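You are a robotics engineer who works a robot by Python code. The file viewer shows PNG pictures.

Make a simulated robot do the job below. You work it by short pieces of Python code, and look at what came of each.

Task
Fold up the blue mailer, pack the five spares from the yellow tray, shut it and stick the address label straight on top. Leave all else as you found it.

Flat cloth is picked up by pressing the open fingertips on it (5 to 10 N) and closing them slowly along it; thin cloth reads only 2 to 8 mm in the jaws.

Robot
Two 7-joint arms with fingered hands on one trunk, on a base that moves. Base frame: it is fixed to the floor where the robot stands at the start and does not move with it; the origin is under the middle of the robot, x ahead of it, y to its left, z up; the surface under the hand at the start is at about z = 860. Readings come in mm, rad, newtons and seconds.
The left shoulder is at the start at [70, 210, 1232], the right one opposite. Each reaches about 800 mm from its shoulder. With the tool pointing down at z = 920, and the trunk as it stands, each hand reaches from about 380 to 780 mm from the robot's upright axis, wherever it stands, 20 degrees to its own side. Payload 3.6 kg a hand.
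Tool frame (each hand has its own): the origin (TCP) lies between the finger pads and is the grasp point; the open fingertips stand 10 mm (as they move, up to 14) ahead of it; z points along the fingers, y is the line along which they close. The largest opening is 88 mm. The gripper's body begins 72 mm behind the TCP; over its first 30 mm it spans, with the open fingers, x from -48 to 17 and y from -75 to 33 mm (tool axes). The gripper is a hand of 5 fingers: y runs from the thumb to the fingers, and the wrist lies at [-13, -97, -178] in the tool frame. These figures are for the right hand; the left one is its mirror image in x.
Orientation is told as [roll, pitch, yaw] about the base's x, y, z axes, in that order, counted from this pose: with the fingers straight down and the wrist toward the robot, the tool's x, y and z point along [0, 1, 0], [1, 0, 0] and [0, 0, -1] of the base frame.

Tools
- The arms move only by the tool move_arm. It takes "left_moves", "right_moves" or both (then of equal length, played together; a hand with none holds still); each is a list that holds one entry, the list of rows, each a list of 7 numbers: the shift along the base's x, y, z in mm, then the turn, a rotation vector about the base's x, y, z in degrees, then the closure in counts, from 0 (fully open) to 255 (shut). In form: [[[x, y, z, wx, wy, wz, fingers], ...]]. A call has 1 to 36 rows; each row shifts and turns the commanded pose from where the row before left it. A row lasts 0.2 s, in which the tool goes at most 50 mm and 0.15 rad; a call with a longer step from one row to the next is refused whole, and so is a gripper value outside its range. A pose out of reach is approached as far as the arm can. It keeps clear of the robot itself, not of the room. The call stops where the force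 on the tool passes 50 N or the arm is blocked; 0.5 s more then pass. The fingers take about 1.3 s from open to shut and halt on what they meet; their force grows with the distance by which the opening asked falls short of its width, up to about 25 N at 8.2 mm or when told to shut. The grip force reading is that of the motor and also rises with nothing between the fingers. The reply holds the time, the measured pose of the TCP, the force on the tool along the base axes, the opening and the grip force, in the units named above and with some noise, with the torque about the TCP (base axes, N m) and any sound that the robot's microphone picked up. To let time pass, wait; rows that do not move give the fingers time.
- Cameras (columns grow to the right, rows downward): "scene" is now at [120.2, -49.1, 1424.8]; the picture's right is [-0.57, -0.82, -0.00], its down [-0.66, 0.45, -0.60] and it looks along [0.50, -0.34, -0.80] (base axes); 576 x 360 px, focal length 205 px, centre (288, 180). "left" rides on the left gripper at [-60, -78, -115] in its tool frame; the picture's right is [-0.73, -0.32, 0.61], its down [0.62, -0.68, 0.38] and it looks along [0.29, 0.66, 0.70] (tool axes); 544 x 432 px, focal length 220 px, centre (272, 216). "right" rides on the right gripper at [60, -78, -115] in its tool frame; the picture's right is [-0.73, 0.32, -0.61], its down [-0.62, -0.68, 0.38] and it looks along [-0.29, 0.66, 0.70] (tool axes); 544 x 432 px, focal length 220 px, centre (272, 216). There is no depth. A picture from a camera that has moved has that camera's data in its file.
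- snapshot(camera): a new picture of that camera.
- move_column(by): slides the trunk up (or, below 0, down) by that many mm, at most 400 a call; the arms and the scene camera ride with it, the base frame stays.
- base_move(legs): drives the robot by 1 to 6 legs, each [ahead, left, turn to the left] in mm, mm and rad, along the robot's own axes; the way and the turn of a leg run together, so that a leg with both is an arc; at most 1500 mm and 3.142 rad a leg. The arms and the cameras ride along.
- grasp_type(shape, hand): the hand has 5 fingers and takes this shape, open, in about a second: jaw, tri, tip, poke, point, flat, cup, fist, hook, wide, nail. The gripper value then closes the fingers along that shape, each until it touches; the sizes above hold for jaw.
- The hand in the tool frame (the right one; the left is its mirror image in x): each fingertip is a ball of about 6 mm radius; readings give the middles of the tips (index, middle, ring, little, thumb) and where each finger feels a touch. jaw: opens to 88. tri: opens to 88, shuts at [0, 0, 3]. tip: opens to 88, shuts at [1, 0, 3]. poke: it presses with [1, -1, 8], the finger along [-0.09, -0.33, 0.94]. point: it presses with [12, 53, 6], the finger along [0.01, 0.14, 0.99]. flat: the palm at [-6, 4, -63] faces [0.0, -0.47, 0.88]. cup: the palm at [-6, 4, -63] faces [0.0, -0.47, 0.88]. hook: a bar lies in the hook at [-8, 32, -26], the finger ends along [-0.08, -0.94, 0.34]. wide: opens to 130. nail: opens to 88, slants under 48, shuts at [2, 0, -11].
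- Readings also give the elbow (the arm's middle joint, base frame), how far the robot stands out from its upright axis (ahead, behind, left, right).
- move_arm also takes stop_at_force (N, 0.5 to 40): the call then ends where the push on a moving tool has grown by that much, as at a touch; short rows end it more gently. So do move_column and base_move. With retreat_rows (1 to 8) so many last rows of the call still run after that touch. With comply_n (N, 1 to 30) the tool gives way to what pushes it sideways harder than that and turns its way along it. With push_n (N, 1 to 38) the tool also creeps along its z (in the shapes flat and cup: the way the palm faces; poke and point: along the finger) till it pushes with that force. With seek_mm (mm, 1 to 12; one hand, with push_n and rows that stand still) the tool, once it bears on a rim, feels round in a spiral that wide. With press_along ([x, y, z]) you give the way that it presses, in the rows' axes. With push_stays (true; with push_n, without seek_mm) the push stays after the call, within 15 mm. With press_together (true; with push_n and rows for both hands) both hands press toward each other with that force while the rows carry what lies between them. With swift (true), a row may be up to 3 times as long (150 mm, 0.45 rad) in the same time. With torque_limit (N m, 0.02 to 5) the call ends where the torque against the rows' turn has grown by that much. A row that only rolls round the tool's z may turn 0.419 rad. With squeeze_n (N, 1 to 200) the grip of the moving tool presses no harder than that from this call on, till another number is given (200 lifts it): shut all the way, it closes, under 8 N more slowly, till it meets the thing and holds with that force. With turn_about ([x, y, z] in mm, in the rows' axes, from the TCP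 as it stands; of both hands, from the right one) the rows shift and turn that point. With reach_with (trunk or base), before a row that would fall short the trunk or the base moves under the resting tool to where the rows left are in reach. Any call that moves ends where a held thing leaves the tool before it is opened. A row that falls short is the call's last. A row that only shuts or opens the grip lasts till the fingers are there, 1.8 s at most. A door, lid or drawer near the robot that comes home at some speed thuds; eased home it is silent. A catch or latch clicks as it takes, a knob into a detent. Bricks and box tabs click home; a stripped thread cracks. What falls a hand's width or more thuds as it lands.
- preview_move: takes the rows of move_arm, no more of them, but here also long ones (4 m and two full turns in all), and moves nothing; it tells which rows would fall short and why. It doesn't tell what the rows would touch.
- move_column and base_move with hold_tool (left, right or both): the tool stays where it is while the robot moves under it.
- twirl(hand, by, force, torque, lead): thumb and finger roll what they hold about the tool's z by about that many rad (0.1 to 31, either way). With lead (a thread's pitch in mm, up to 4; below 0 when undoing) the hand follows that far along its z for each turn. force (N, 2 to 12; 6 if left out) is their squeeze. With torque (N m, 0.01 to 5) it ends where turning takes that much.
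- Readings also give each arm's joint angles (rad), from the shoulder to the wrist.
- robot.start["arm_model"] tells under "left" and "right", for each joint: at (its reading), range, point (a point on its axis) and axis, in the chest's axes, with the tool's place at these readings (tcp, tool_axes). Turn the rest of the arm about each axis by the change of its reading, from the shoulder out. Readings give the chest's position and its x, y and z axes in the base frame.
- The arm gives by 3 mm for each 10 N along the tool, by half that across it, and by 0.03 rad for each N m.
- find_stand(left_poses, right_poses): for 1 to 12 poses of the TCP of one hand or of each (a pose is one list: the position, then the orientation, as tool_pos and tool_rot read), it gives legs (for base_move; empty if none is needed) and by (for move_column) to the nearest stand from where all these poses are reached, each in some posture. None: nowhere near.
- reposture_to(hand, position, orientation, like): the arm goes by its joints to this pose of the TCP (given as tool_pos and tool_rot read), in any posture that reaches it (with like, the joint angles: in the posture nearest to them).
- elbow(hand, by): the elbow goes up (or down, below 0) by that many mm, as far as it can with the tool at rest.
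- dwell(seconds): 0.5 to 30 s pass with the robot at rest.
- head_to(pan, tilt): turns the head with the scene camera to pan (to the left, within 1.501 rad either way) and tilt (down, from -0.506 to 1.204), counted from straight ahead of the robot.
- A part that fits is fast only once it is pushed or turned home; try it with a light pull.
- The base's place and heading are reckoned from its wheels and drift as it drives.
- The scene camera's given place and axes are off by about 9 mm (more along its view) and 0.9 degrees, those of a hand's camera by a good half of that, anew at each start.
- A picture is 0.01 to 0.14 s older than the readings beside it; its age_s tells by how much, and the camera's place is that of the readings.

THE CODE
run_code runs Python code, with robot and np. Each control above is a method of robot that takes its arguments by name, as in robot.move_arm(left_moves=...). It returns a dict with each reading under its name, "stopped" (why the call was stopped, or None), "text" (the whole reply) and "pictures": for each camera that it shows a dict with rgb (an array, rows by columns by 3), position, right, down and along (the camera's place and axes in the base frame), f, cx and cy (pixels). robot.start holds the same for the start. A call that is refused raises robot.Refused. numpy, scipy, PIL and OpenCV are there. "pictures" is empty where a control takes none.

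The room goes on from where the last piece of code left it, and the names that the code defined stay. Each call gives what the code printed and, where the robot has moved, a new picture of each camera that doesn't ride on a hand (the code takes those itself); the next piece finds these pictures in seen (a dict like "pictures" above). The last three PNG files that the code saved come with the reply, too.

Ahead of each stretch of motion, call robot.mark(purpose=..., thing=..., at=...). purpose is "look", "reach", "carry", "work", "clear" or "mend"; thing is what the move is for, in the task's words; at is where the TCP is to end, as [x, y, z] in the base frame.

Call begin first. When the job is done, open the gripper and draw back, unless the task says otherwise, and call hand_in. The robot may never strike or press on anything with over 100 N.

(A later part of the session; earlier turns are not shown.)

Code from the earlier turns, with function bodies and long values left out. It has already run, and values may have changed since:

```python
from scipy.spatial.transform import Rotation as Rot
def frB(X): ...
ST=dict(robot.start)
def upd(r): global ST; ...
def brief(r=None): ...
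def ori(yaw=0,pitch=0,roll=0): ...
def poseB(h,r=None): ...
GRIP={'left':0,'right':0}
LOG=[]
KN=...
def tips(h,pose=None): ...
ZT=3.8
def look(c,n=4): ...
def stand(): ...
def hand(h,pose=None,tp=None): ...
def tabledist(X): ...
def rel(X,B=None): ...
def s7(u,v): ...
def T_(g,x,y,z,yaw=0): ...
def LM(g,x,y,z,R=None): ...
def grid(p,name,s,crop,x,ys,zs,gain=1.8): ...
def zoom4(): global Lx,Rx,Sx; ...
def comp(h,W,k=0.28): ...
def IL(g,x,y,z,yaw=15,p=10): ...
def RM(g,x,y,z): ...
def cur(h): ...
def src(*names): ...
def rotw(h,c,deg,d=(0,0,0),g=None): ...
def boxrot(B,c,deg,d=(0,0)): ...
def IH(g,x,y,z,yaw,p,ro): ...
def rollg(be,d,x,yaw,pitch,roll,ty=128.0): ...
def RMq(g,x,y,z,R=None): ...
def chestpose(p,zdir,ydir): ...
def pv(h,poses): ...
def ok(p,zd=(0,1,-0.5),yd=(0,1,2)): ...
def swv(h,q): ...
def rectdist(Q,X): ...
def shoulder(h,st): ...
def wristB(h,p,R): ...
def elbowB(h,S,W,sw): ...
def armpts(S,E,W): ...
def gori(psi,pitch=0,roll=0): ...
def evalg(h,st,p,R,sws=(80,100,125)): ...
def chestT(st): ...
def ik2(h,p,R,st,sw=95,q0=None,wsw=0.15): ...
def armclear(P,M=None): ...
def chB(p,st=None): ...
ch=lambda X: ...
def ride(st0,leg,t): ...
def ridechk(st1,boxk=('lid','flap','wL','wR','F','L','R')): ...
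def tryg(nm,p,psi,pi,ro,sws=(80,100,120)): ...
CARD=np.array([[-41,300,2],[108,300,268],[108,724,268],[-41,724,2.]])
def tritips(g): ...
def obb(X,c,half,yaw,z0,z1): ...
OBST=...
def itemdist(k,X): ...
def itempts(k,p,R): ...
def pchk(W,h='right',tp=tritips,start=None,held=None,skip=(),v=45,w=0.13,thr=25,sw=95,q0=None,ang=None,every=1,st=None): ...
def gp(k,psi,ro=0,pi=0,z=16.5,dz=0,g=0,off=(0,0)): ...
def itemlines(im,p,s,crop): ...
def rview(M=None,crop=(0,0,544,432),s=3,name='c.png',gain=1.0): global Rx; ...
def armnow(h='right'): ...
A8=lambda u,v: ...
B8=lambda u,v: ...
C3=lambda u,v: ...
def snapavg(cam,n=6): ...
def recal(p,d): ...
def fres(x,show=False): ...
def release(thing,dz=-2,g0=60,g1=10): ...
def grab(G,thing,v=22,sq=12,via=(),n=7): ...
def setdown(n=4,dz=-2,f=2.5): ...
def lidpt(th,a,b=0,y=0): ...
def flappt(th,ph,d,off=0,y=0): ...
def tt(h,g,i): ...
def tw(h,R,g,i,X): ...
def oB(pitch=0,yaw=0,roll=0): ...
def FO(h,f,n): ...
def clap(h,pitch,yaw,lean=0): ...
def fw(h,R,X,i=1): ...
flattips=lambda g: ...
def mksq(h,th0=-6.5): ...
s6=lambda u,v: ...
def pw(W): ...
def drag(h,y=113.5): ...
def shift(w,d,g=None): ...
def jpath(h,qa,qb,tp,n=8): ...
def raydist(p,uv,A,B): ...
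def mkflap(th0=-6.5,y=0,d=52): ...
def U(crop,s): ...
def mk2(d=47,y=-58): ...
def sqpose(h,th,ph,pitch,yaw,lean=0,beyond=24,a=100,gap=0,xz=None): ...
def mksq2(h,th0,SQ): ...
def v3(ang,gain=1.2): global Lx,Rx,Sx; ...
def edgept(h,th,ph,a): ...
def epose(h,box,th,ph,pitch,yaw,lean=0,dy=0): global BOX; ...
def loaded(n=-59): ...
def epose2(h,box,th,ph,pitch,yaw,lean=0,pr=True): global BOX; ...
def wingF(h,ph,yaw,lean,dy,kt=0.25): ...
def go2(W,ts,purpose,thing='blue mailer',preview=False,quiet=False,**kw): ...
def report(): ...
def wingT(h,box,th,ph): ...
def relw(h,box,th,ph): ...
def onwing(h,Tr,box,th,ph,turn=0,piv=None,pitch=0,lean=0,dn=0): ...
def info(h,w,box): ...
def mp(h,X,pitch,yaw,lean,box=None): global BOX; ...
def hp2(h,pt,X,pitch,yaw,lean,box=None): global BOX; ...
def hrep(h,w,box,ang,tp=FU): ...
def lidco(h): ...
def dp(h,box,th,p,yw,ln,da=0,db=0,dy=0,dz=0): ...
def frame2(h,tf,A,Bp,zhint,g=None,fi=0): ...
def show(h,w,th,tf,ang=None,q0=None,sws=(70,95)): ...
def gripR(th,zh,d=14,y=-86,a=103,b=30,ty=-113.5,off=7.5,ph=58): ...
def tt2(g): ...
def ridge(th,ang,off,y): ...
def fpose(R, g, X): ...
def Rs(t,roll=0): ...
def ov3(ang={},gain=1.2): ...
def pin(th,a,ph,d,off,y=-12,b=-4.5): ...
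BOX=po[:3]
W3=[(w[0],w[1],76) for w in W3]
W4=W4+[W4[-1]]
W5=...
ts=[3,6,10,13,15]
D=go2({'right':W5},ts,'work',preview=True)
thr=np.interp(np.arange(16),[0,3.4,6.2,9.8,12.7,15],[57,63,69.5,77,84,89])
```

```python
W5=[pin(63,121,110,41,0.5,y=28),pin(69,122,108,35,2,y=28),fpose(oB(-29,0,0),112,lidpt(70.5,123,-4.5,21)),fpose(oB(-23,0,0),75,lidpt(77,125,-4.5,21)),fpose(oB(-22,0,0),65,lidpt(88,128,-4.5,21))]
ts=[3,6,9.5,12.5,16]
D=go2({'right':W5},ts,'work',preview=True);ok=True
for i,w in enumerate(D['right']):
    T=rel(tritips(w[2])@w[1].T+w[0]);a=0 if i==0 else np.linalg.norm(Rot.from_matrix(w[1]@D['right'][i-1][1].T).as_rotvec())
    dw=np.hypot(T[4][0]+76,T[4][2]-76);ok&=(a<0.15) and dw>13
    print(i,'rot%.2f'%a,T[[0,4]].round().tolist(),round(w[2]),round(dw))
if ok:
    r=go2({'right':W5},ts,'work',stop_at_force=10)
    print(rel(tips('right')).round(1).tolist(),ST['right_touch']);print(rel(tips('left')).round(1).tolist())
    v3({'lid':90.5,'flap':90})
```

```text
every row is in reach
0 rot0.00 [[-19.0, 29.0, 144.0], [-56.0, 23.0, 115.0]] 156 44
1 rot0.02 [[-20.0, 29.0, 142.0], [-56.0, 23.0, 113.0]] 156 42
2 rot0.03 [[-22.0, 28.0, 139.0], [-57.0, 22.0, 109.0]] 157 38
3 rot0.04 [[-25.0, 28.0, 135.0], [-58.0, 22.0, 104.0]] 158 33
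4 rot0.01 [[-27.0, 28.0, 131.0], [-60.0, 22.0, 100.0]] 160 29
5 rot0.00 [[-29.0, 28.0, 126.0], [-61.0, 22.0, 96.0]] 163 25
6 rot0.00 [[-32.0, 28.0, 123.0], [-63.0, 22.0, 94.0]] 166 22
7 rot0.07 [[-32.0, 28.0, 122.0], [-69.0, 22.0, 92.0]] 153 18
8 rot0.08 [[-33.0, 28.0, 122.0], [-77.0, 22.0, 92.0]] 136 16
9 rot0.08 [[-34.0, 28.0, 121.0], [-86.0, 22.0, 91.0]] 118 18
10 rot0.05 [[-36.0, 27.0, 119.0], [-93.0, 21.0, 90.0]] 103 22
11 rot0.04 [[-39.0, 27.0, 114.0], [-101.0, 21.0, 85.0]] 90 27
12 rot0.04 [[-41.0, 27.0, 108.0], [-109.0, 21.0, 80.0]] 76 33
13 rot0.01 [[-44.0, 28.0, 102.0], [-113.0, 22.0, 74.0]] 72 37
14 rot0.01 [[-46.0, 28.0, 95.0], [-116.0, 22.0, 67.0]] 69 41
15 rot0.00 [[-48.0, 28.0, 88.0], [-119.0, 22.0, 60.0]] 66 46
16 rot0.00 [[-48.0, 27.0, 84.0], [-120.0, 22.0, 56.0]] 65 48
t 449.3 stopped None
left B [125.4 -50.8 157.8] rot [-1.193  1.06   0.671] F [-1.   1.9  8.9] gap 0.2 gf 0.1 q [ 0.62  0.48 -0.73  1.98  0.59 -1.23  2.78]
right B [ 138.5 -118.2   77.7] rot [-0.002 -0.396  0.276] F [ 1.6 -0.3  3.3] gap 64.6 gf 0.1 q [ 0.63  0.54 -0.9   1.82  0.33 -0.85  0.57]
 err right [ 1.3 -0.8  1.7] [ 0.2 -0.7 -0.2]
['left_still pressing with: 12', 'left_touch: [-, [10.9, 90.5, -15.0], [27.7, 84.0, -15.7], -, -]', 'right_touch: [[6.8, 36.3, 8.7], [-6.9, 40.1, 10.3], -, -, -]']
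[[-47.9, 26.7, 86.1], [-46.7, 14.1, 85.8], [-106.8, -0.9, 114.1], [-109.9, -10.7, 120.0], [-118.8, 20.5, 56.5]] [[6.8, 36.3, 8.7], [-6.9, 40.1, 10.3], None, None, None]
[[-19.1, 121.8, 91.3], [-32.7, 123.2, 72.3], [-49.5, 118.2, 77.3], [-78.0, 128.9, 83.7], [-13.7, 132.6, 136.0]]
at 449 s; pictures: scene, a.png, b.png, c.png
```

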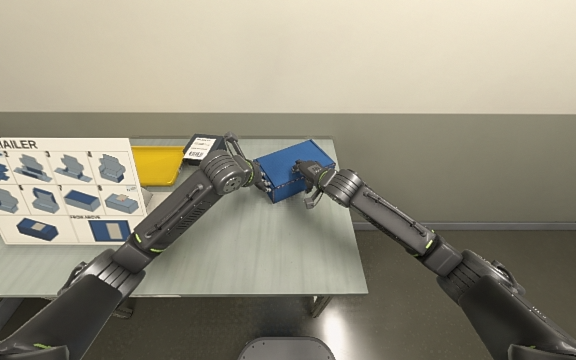

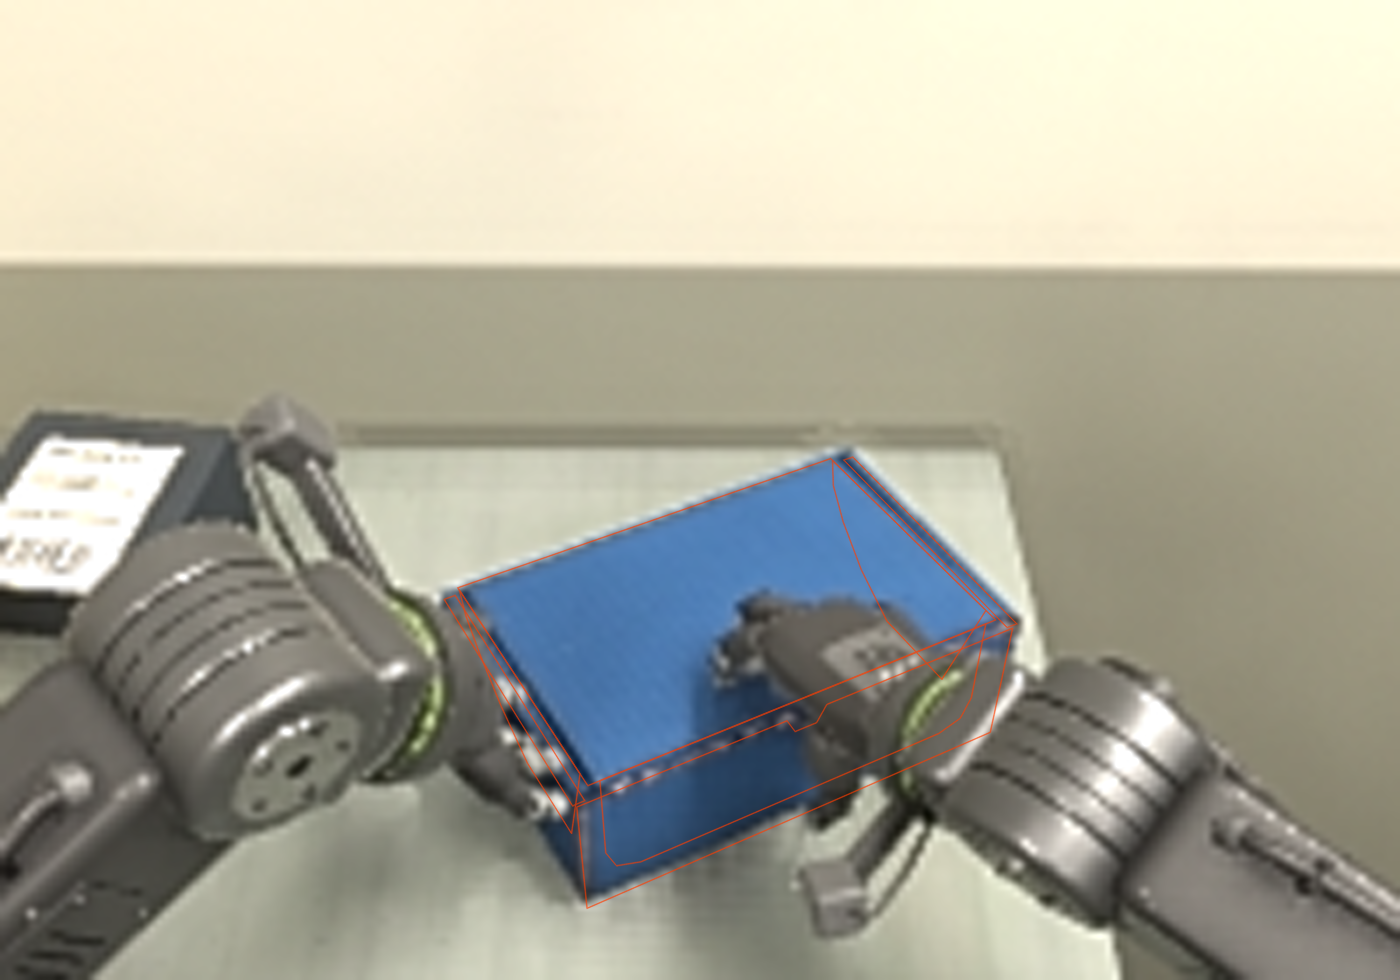

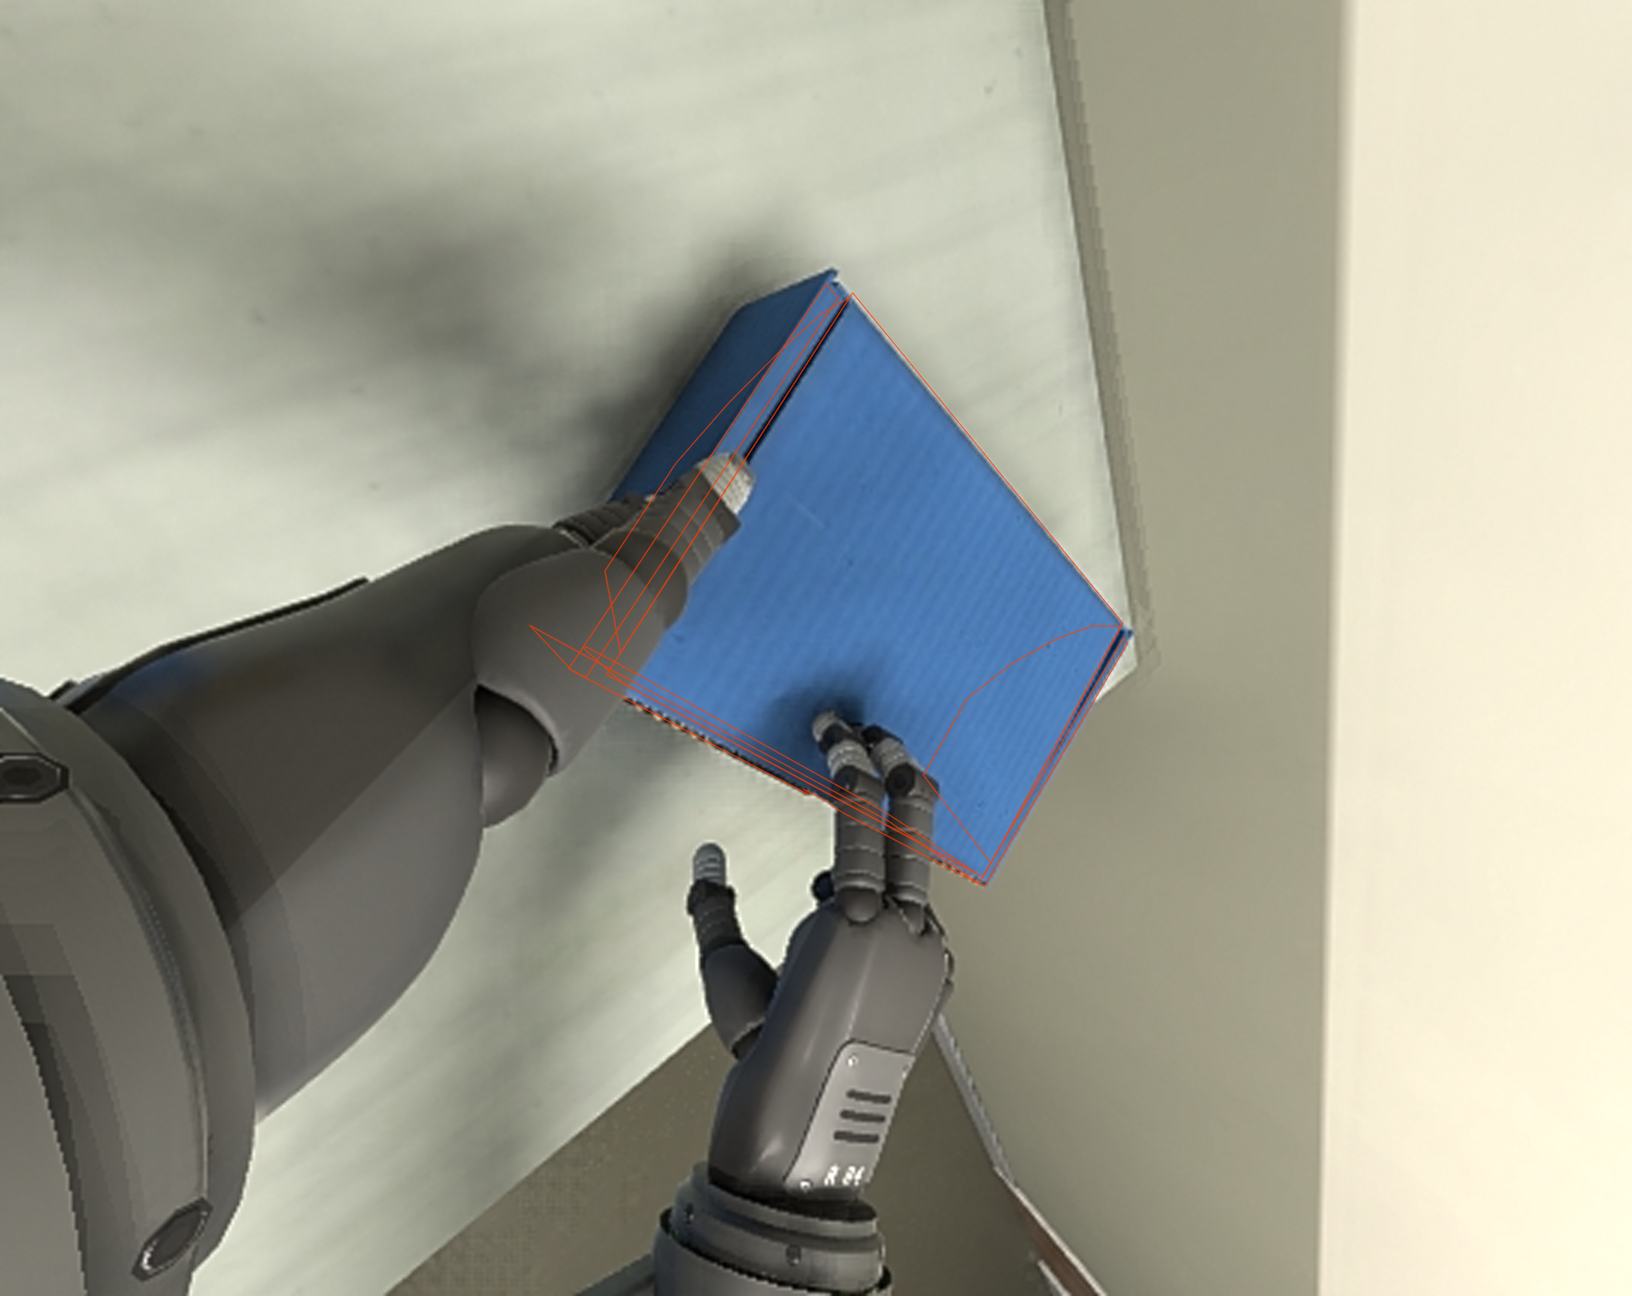

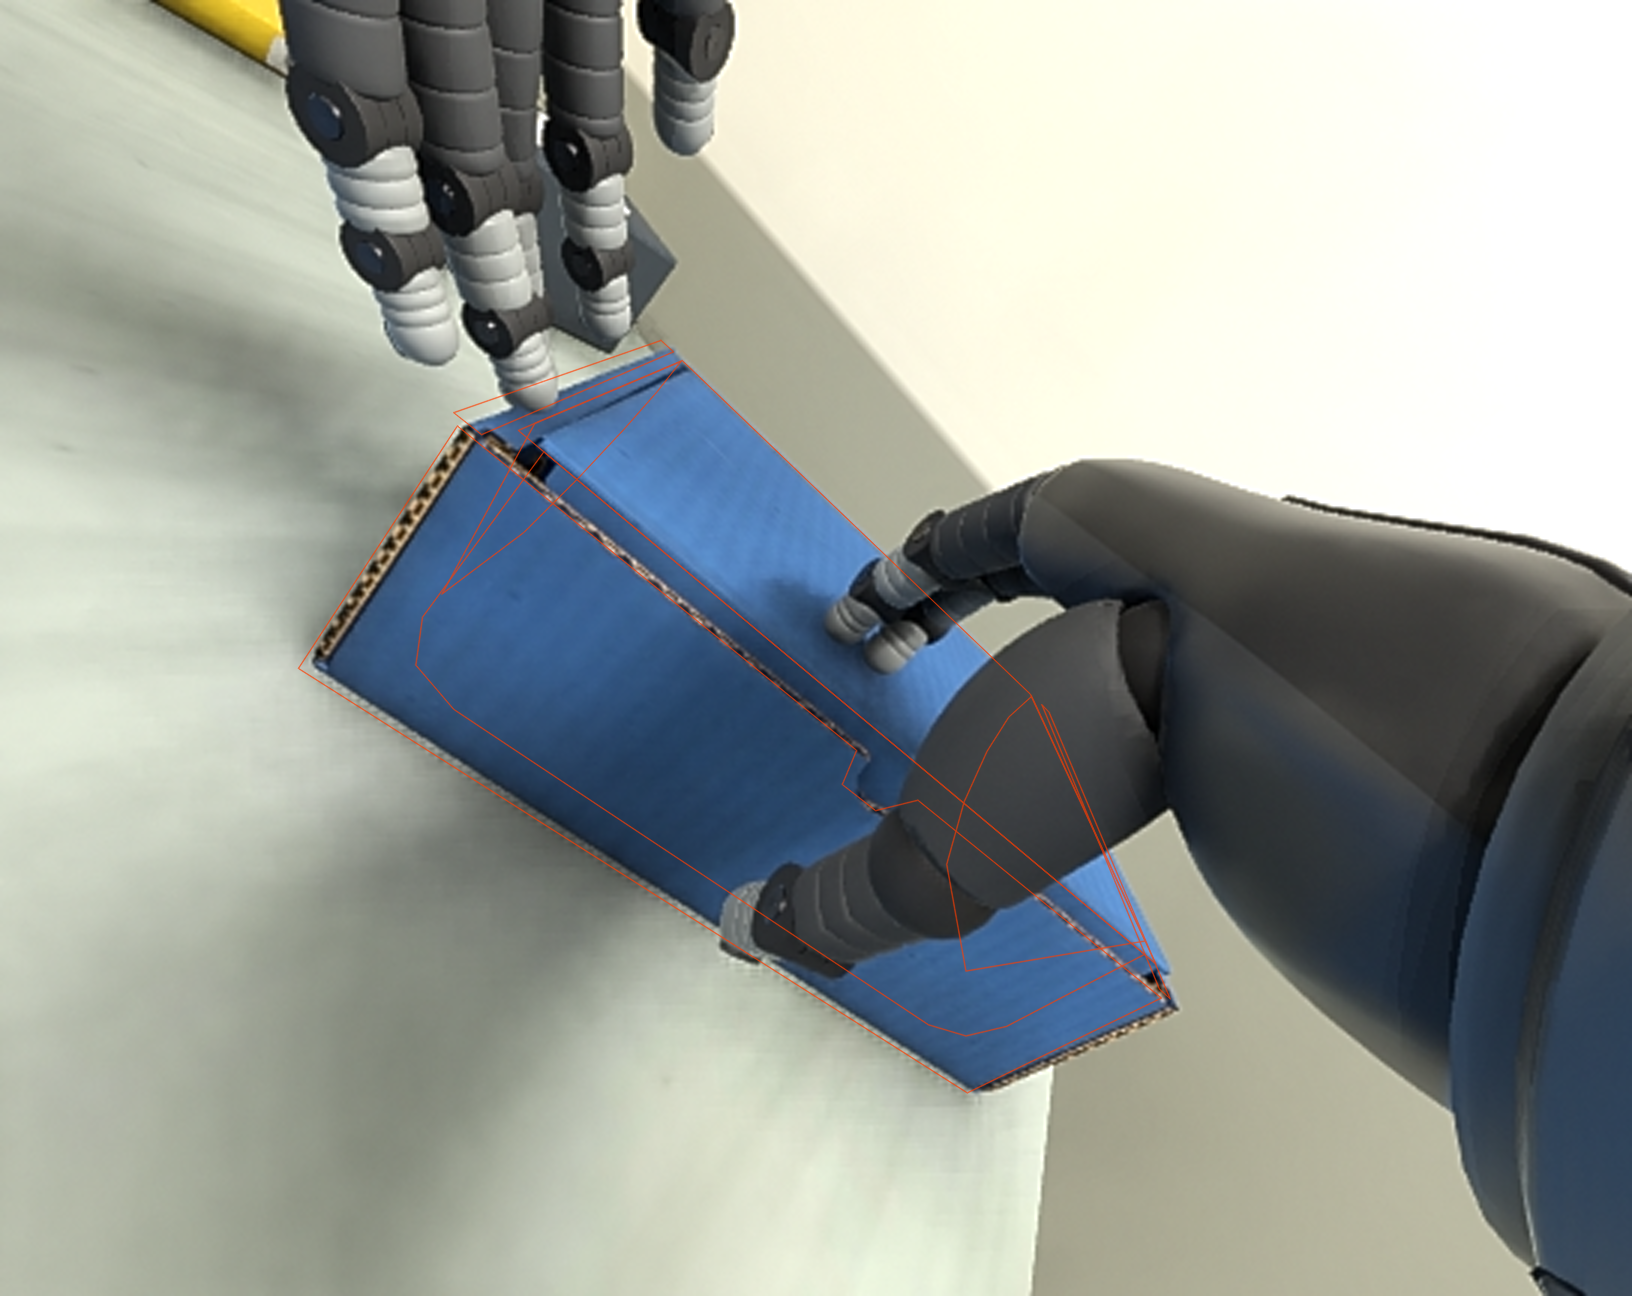

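```python
robot.mark(purpose='work',thing='blue mailer',at=[float(x) for x in frB(poseB('right')[0]+[0,0,-5])])
r=upd(robot.move_arm(right_moves=[[[0,0,0,0,0,0,GRIP['right']]]*5],push_n=10,press_along=[0,0,-1]));LOG.append(r)
brief(r);print([l for l in r['text'].split('\n') if not any(l.startswith(k) for k in KN) and 'allow' not in l])
print(rel(tips('right')).round(1).tolist(),ST['right_touch']);print(rel(tips('left')).round(1).tolist())
v3({'lid':92.5,'flap':88})
```

```text
t 450.9 stopped None
left B [125.5 -51.2 157.9] rot [-1.187  1.051  0.676] F [-0.3  2.5 15. ] gap 0.2 gf 0.1 q [ 0.62  0.48 -0.74  1.97  0.59 -1.24  2.78]
right B [ 137.5 -117.8   69.2] rot [-0.002 -0.396  0.276] F [ 0.7 -1.   2.3] gap 64.2 gf 0.0 q [ 0.62  0.54 -0.9   1.81  0.32 -0.83  0.57]
['left_mean force: [-1.14, 3.1, 12.37]', 'left_still pressing with: 12', 'left_touch: [-, [10.0, 91.3, -14.7], [26.8, 83.1, -15.0], -, -]', 'right_mean force: [0.46, 0.21, 2.84]', 'right_touch: [-, [-6.7, 38.9, 11.3], -, -, -]']
[[-48.6, 27.5, 77.6], [-47.2, 14.4, 76.3], [-107.5, -0.1, 105.6], [-110.6, -9.9, 111.5], [-119.6, 20.5, 49.1]] [None, [-6.7, 38.9, 11.3], None, None, None]
[[-18.8, 121.7, 92.0], [-30.8, 120.4, 74.5], [-50.0, 116.7, 76.3], [-77.6, 128.9, 83.9], [-13.7, 132.2, 136.7]]
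at 451 s; pictures: scene, a.png, b.png, c.png
```

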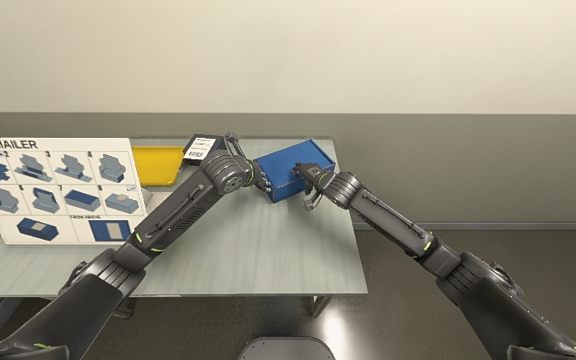

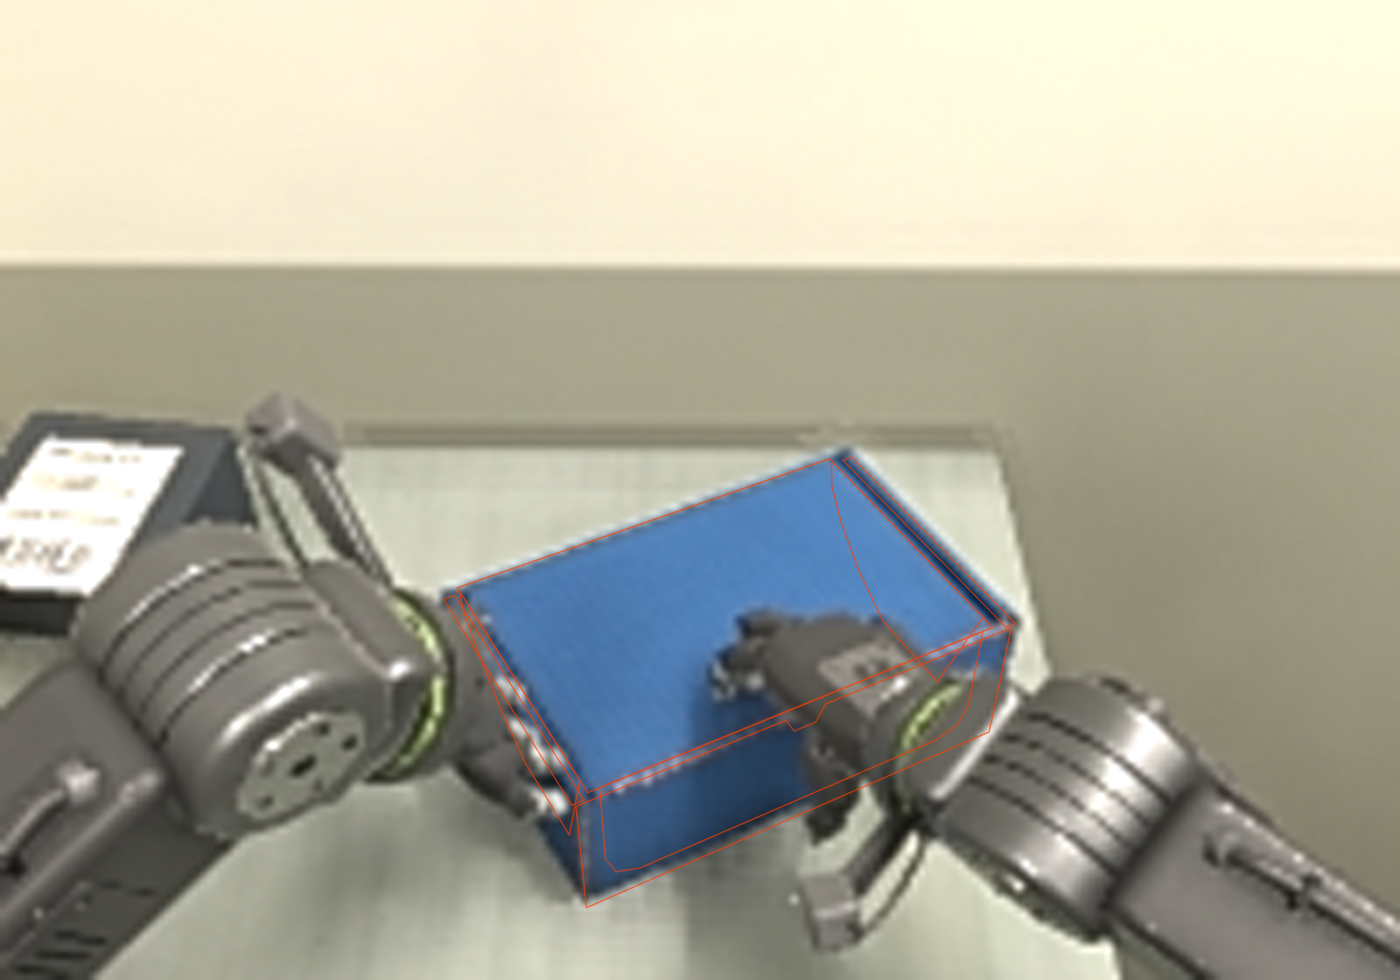

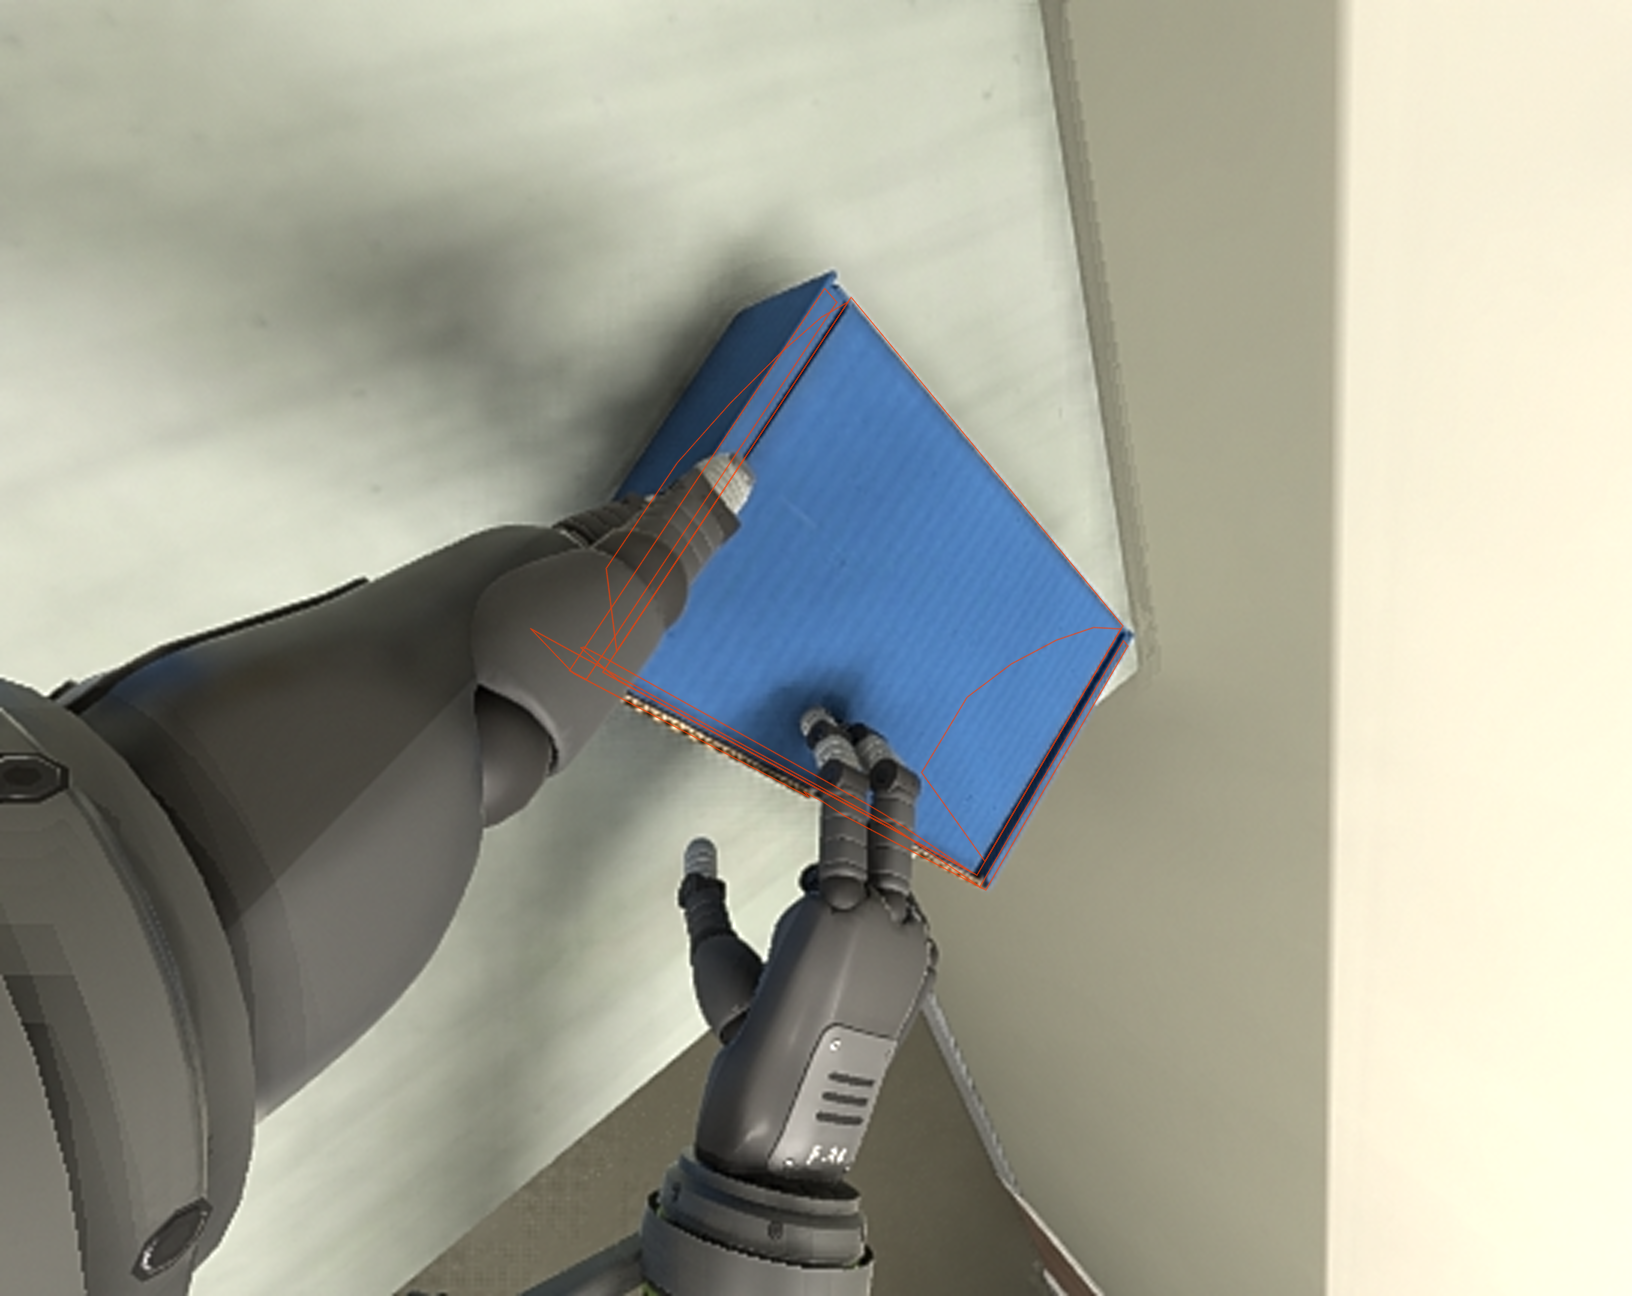

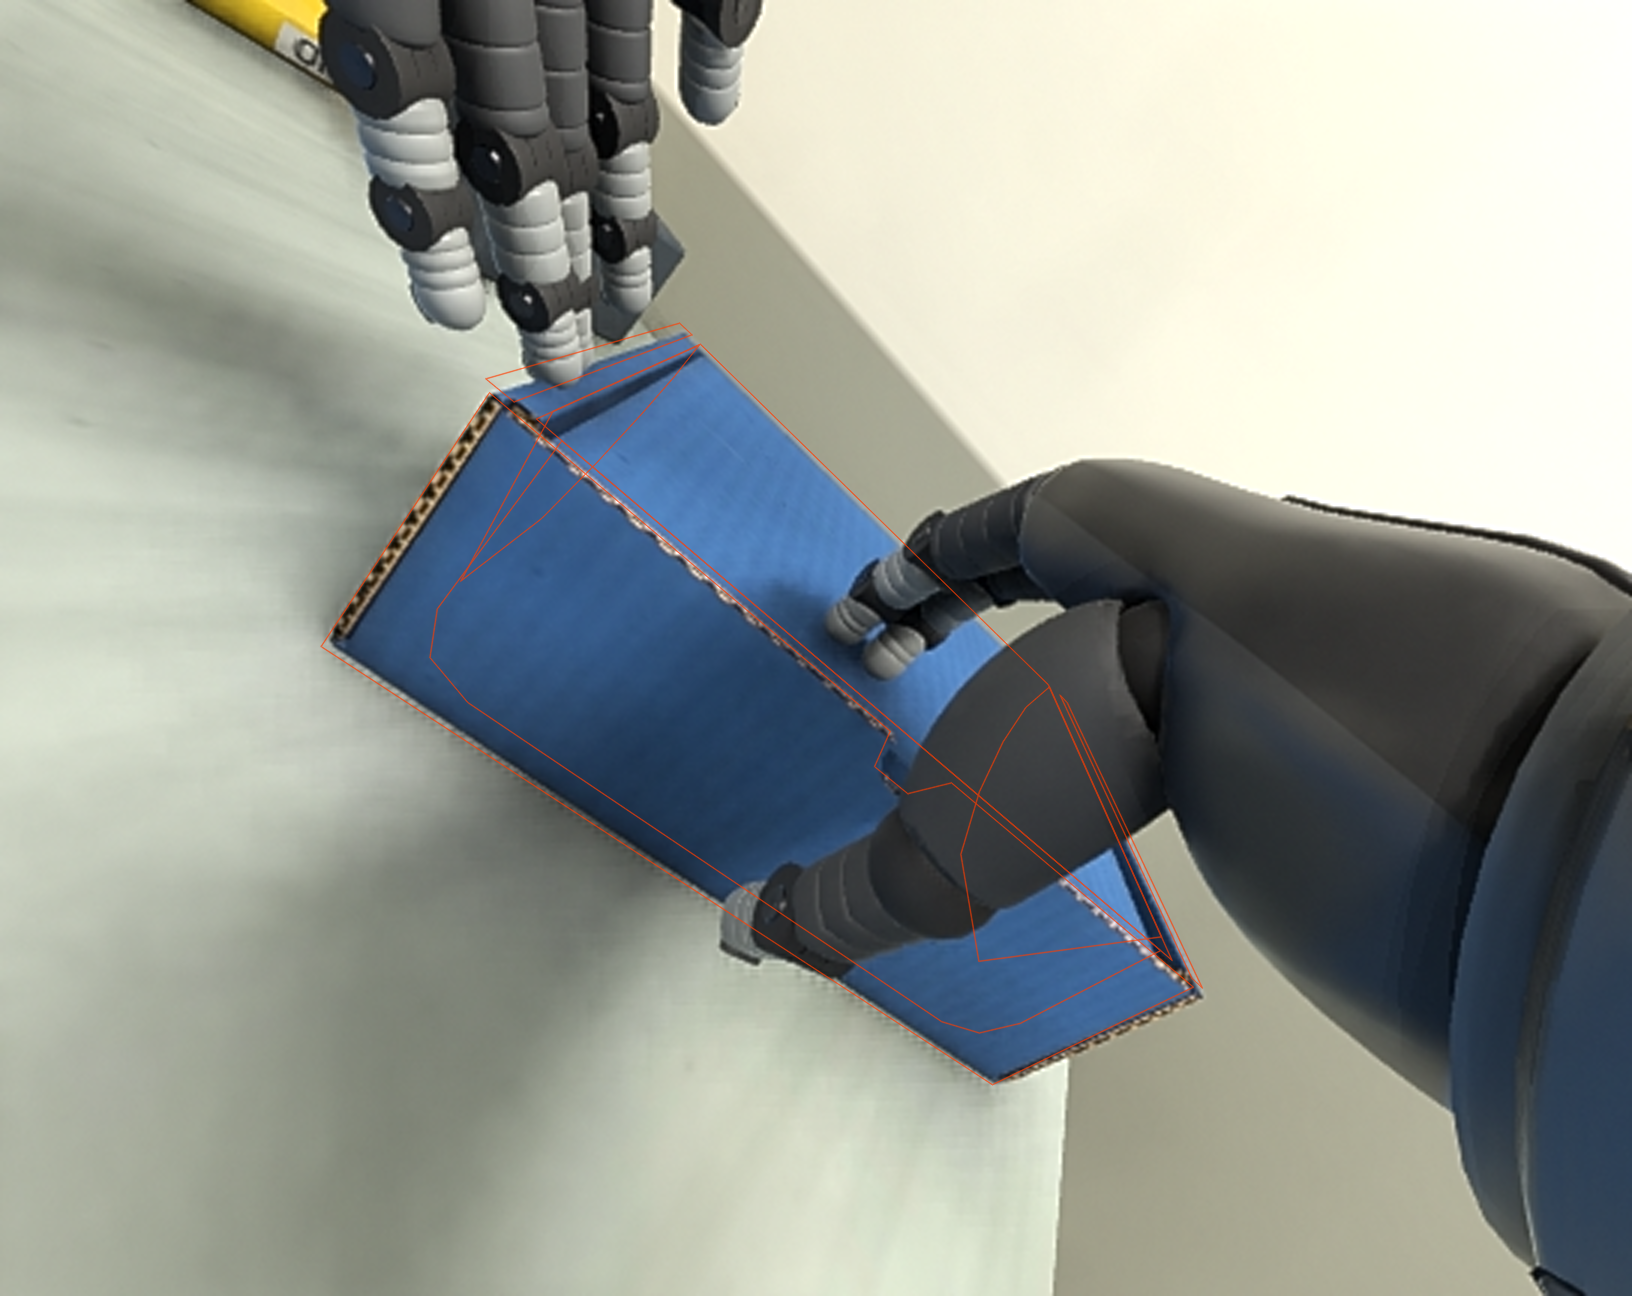

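```python
import cv2
from PIL import Image
Sx=look('scene',6) if True else None
def rectify(p,O,ex,ey,w,h,s,name,gain=1.0):
    uu,vv=np.meshgrid(np.arange(int(w*s))/s,np.arange(int(h*s))/s);X=np.array(O)+uu[...,None]*np.array(ex)+vv[...,None]*np.array(ey)
    Xb=np.array([frB(x) for x in (np.zeros(3),*np.eye(3))]);A=(Xb[1:]-Xb[0]);Xw=X@A+Xb[0]-np.array(p['position'])
    z=Xw@np.array(p['along']);u=Xw@np.array(p['right'])/z*p['f']+p['cx'];v=Xw@np.array(p['down'])/z*p['f']+p['cy']
    im=cv2.remap(np.asarray(p['rgb'],np.float32),u.astype(np.float32)-0.5,v.astype(np.float32)-0.5,cv2.INTER_CUBIC)
    im=np.clip(im*gain,0,255).astype(np.uint8)
    if name:Image.fromarray(im).save(name)
    return im
e2=(CARD[0]-CARD[1]);e2=e2/np.linalg.norm(e2)
rectify(Sx,CARD[2],[0,-1,0],e2,424,305,3.5,'a.png')
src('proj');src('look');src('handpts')
```

```text
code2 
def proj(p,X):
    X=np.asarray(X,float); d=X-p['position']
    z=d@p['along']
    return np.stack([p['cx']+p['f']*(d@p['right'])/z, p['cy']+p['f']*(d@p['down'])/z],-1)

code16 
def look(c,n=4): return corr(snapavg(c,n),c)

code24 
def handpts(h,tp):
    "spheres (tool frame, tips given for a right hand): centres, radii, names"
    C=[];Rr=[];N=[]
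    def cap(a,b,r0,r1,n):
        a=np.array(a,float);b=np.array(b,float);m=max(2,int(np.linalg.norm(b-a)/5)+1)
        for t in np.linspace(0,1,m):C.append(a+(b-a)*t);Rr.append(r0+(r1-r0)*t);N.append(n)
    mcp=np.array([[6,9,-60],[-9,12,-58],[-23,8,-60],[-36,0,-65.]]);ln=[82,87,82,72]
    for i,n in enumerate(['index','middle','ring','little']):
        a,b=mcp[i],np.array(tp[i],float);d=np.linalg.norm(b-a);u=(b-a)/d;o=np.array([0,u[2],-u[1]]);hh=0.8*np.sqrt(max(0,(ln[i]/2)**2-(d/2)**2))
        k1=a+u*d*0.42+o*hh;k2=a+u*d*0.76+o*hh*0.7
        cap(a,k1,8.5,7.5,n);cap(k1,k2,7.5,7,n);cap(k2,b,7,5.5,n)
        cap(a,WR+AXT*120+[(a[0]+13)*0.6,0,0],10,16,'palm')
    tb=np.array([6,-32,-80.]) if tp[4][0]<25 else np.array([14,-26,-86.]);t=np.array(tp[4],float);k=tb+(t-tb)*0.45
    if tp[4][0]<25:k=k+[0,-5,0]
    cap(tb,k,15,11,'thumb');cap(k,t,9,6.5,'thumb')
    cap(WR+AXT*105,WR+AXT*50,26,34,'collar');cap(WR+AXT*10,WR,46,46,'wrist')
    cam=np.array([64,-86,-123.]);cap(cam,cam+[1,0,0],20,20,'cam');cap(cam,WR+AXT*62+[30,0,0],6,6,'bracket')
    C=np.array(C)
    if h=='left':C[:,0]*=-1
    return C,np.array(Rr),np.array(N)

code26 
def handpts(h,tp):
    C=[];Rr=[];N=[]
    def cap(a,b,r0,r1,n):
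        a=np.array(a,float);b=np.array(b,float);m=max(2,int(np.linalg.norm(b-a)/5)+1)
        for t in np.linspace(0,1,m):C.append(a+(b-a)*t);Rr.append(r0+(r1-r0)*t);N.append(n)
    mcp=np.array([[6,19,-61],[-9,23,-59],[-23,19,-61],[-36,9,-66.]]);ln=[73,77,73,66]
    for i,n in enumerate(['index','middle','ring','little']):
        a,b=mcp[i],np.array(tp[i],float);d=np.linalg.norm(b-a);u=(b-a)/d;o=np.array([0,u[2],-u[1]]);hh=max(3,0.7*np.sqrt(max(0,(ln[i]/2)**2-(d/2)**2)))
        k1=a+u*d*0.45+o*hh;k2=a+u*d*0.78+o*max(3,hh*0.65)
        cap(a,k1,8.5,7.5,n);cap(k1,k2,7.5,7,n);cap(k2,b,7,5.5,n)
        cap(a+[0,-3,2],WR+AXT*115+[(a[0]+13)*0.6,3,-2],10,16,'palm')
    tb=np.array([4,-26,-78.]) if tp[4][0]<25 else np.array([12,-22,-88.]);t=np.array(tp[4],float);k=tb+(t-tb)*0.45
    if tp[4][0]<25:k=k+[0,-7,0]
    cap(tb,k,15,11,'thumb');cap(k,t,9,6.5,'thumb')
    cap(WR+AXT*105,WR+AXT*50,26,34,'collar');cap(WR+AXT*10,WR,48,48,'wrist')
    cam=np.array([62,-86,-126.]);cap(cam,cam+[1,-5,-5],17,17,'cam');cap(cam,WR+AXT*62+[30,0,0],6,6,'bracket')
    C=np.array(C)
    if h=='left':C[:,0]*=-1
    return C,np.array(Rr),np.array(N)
at 451 s; pictures: a.png
```

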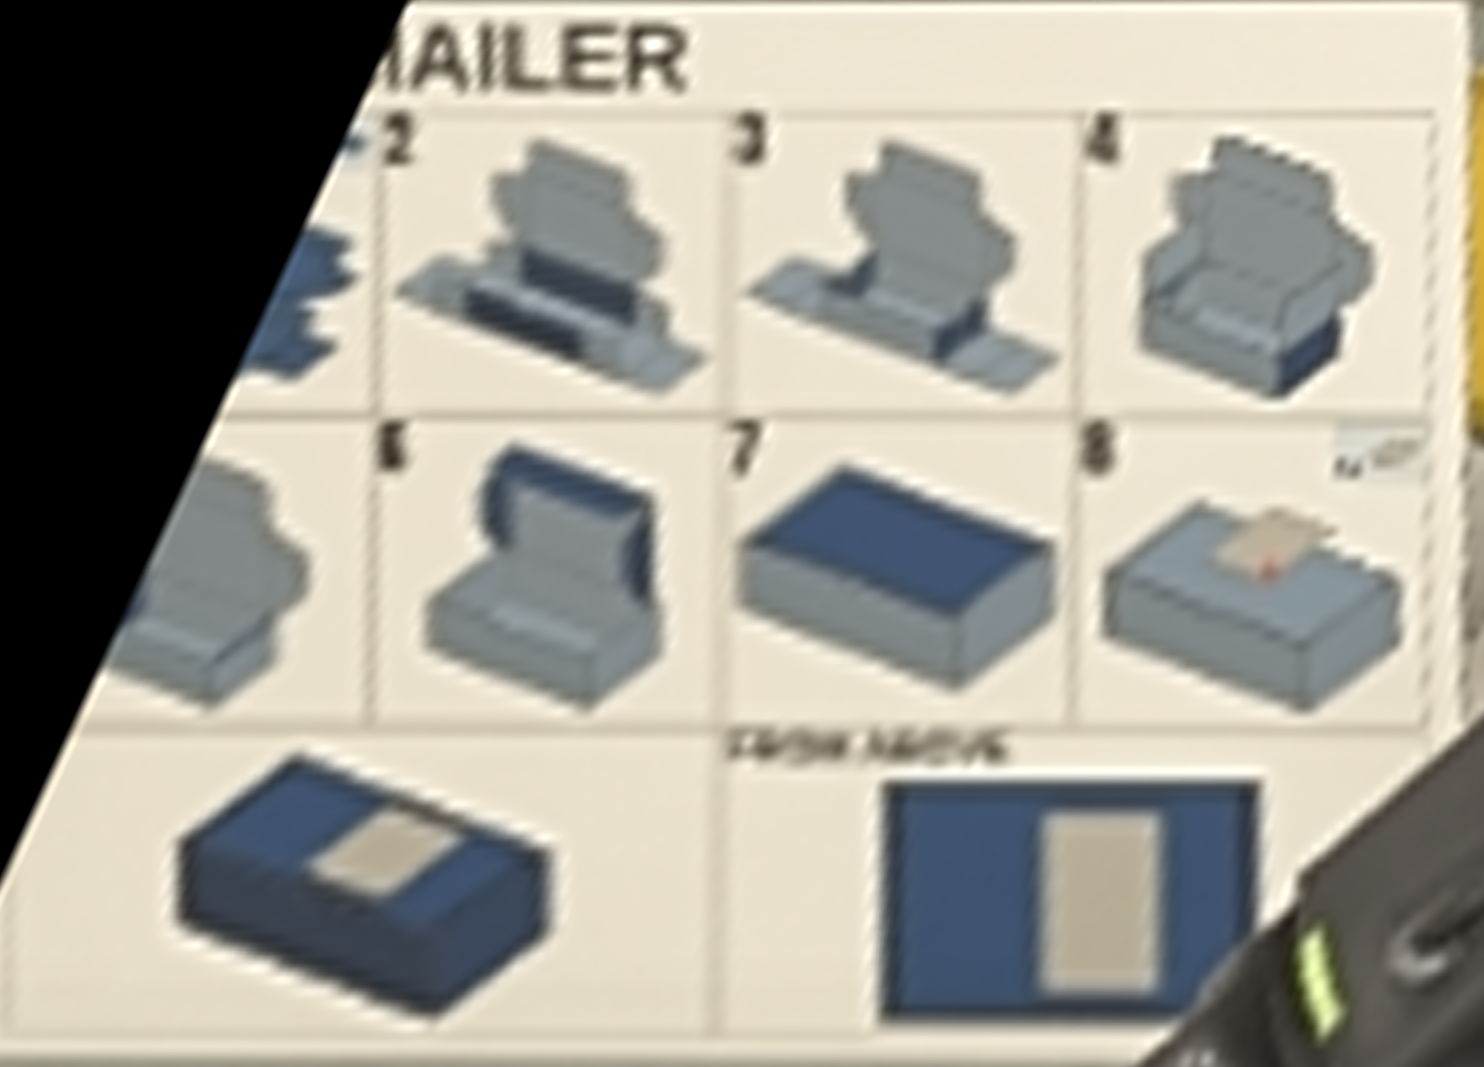

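```python
LAB=np.array([301,246.,78]);LY=-7.4
def lp(x,y,z=0,L=None,ly=None):
    L=LAB if L is None else L;ly=LY if ly is None else ly
    return L+Rot.from_euler('z',ly,degrees=True).apply([x,y,z])
def tryik(h,p,R,st=None,sws=(30,60,90,110),g=255,seeds=None):
    st=st or stand();best=[]
    seeds=seeds or [np.array([0.3,0.4,-0.5,1.6,0,0,1.0]),np.array([0.3,0.4,-0.5,1.6,-1.5,0,0.]),np.array([0.3,0.4,-0.5,1.6,1.5,0,0.]),np.array(ST[h+'_joint angles'])]
    for sw in sws:
        o=min((ik2(h,p,R,st,sw=sw,q0=s) for s in seeds),key=lambda o:o[1]-min(o[2][0],0.3))
        q,e,mg,P=o;H=hand(h,(p,R),tritips(g));Xa,ra=armpts(P[1],P[3],P[5])
        print('   sw',round(swv(h,q)[0]),q.round(2),'e',round(e),'mg',np.round(mg,2),'d',round(swv(h,q)[2]),'card',round((OBST['card'](np.r_[H[0],Xa])-np.r_[H[1],ra]).min()),'tab',round((tabledist(np.r_[H[0],Xa])-np.r_[H[1],ra]).min()))
for pitch,yaw,yo in[(-65,8,-10),(-65,14,-15),(-75,14,-15)]:
    p=lp(-47,yo);R=ori(yaw,pitch,0);print('pick',pitch,yaw,p.round());tryik('left',p,R,sws=(40,80))
for box in [BOX,(222,-96,0),(222,-96,-15),(170,0,0),(150,50,-7)]:
    Z=Rot.from_euler('z',box[2],degrees=True);p=np.array([box[0],box[1],ZT])+Z.apply([-45,-19.5-15,105]);R=ori(12+7.4+box[2],-65,0);print('place',np.round(box),p.round());tryik('left',p,R,sws=(40,80,110))
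```

```text
pick -65 8 [253. 242.  78.]
   sw 40 [ 0.38  0.46 -0.4   1.23  1.35  0.46 -0.82] e 0 mg [0.86 2.  ] d 523 card 18 tab 11
   sw 80 [ 0.71  0.73 -1.17  1.23 -1.24 -0.86  2.36] e 0 mg [0.55 6.  ] d 522 card 4 tab 11
pick -65 14 [252. 237.  78.]
   sw 39 [ 0.39  0.43 -0.45  1.24  1.55  0.58 -1.03] e 0 mg [0.83 6.  ] d 521 card 39 tab 11
   sw 80 [ 0.74  0.7  -1.23  1.24 -1.11 -0.99  2.24] e 0 mg [0.42 6.  ] d 521 card 23 tab 11
pick -75 14 [252. 237.  78.]
   sw 41 [ 0.44  0.4  -0.51  1.06 -1.95 -0.77  2.47] e 0 mg [0.53 7.  ] d 546 card 38 tab -24
   sw 80 [ 0.73  0.61 -1.25  1.06 -1.34 -1.11  2.44] e 0 mg [0.3 6. ] d 546 card 22 tab -24
place [222. -96.  28.] [ 198. -148.  109.]
   sw 14 [ 0.62 -0.37 -0.82  0.83 -1.52 -1.38  1.62] e 67 mg [0.03 2.  ] d 570 card 290 tab 47
   sw 14 [ 0.62 -0.37 -0.82  0.83 -1.52 -1.38  1.62] e 67 mg [0.03 2.  ] d 571 card 290 tab 47
   sw 14 [ 0.62 -0.37 -0.82  0.83 -1.52 -1.38  1.62] e 67 mg [0.03 2.  ] d 571 card 290 tab 47
place [222 -96   0] [ 177. -130.  109.]
   sw 16 [ 0.51 -0.27 -0.88  1.02 -1.56 -1.24  1.66] e 0 mg [0.13 2.  ] d 550 card 269 tab 42
   sw 18 [ 0.53 -0.26 -0.91  1.02 -1.53 -1.26  1.66] e 0 mg [0.14 2.  ] d 550 card 265 tab 42
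   sw 20 [ 0.54 -0.25 -0.94  1.02 -1.5  -1.28  1.66] e 0 mg [0.14 6.  ] d 550 card 263 tab 42
place [222 -96 -15] [ 170. -118.  109.]
   sw 36 [ 0.56  0.04 -1.11  1.34 -1.29 -1.14  1.66] e 0 mg [0.28 6.  ] d 505 card 191 tab 42
   sw 38 [ 0.58  0.05 -1.14  1.34 -1.26 -1.16  1.66] e 0 mg [0.25 6.  ] d 505 card 187 tab 42
   sw 40 [ 0.6   0.05 -1.17  1.34 -1.24 -1.18  1.67] e 0 mg [0.23 6.  ] d 505 card 184 tab 42
place [170   0   0] [125. -34. 109.]
   sw 13 [ 0.24  0.01 -0.81  1.57 -1.55 -1.15  1.49] e 0 mg [0.27 6.  ] d 465 card 236 tab 40
   sw 14 [ 0.25  0.02 -0.83  1.57 -1.53 -1.17  1.49] e 0 mg [0.24 6.  ] d 465 card 231 tab 40
   sw 16 [ 0.27  0.03 -0.85  1.57 -1.51 -1.19  1.49] e 0 mg [0.23 6.  ] d 465 card 227 tab 40
place [150  50  -7] [101.  21. 109.]
   sw 30 [ 0.22  0.33 -0.89  1.83 -1.36 -1.14  1.52] e 0 mg [0.27 6.  ] d 411 card 202 tab 42
   sw 31 [ 0.23  0.34 -0.91  1.83 -1.35 -1.16  1.53] e 0 mg [0.26 6.  ] d 411 card 198 tab 42
   sw 32 [ 0.25  0.35 -0.93  1.83 -1.34 -1.17  1.53] e 0 mg [0.24 6.  ] d 411 card 195 tab 42
at 451 s; pictures: none, as the robot has not moved
```

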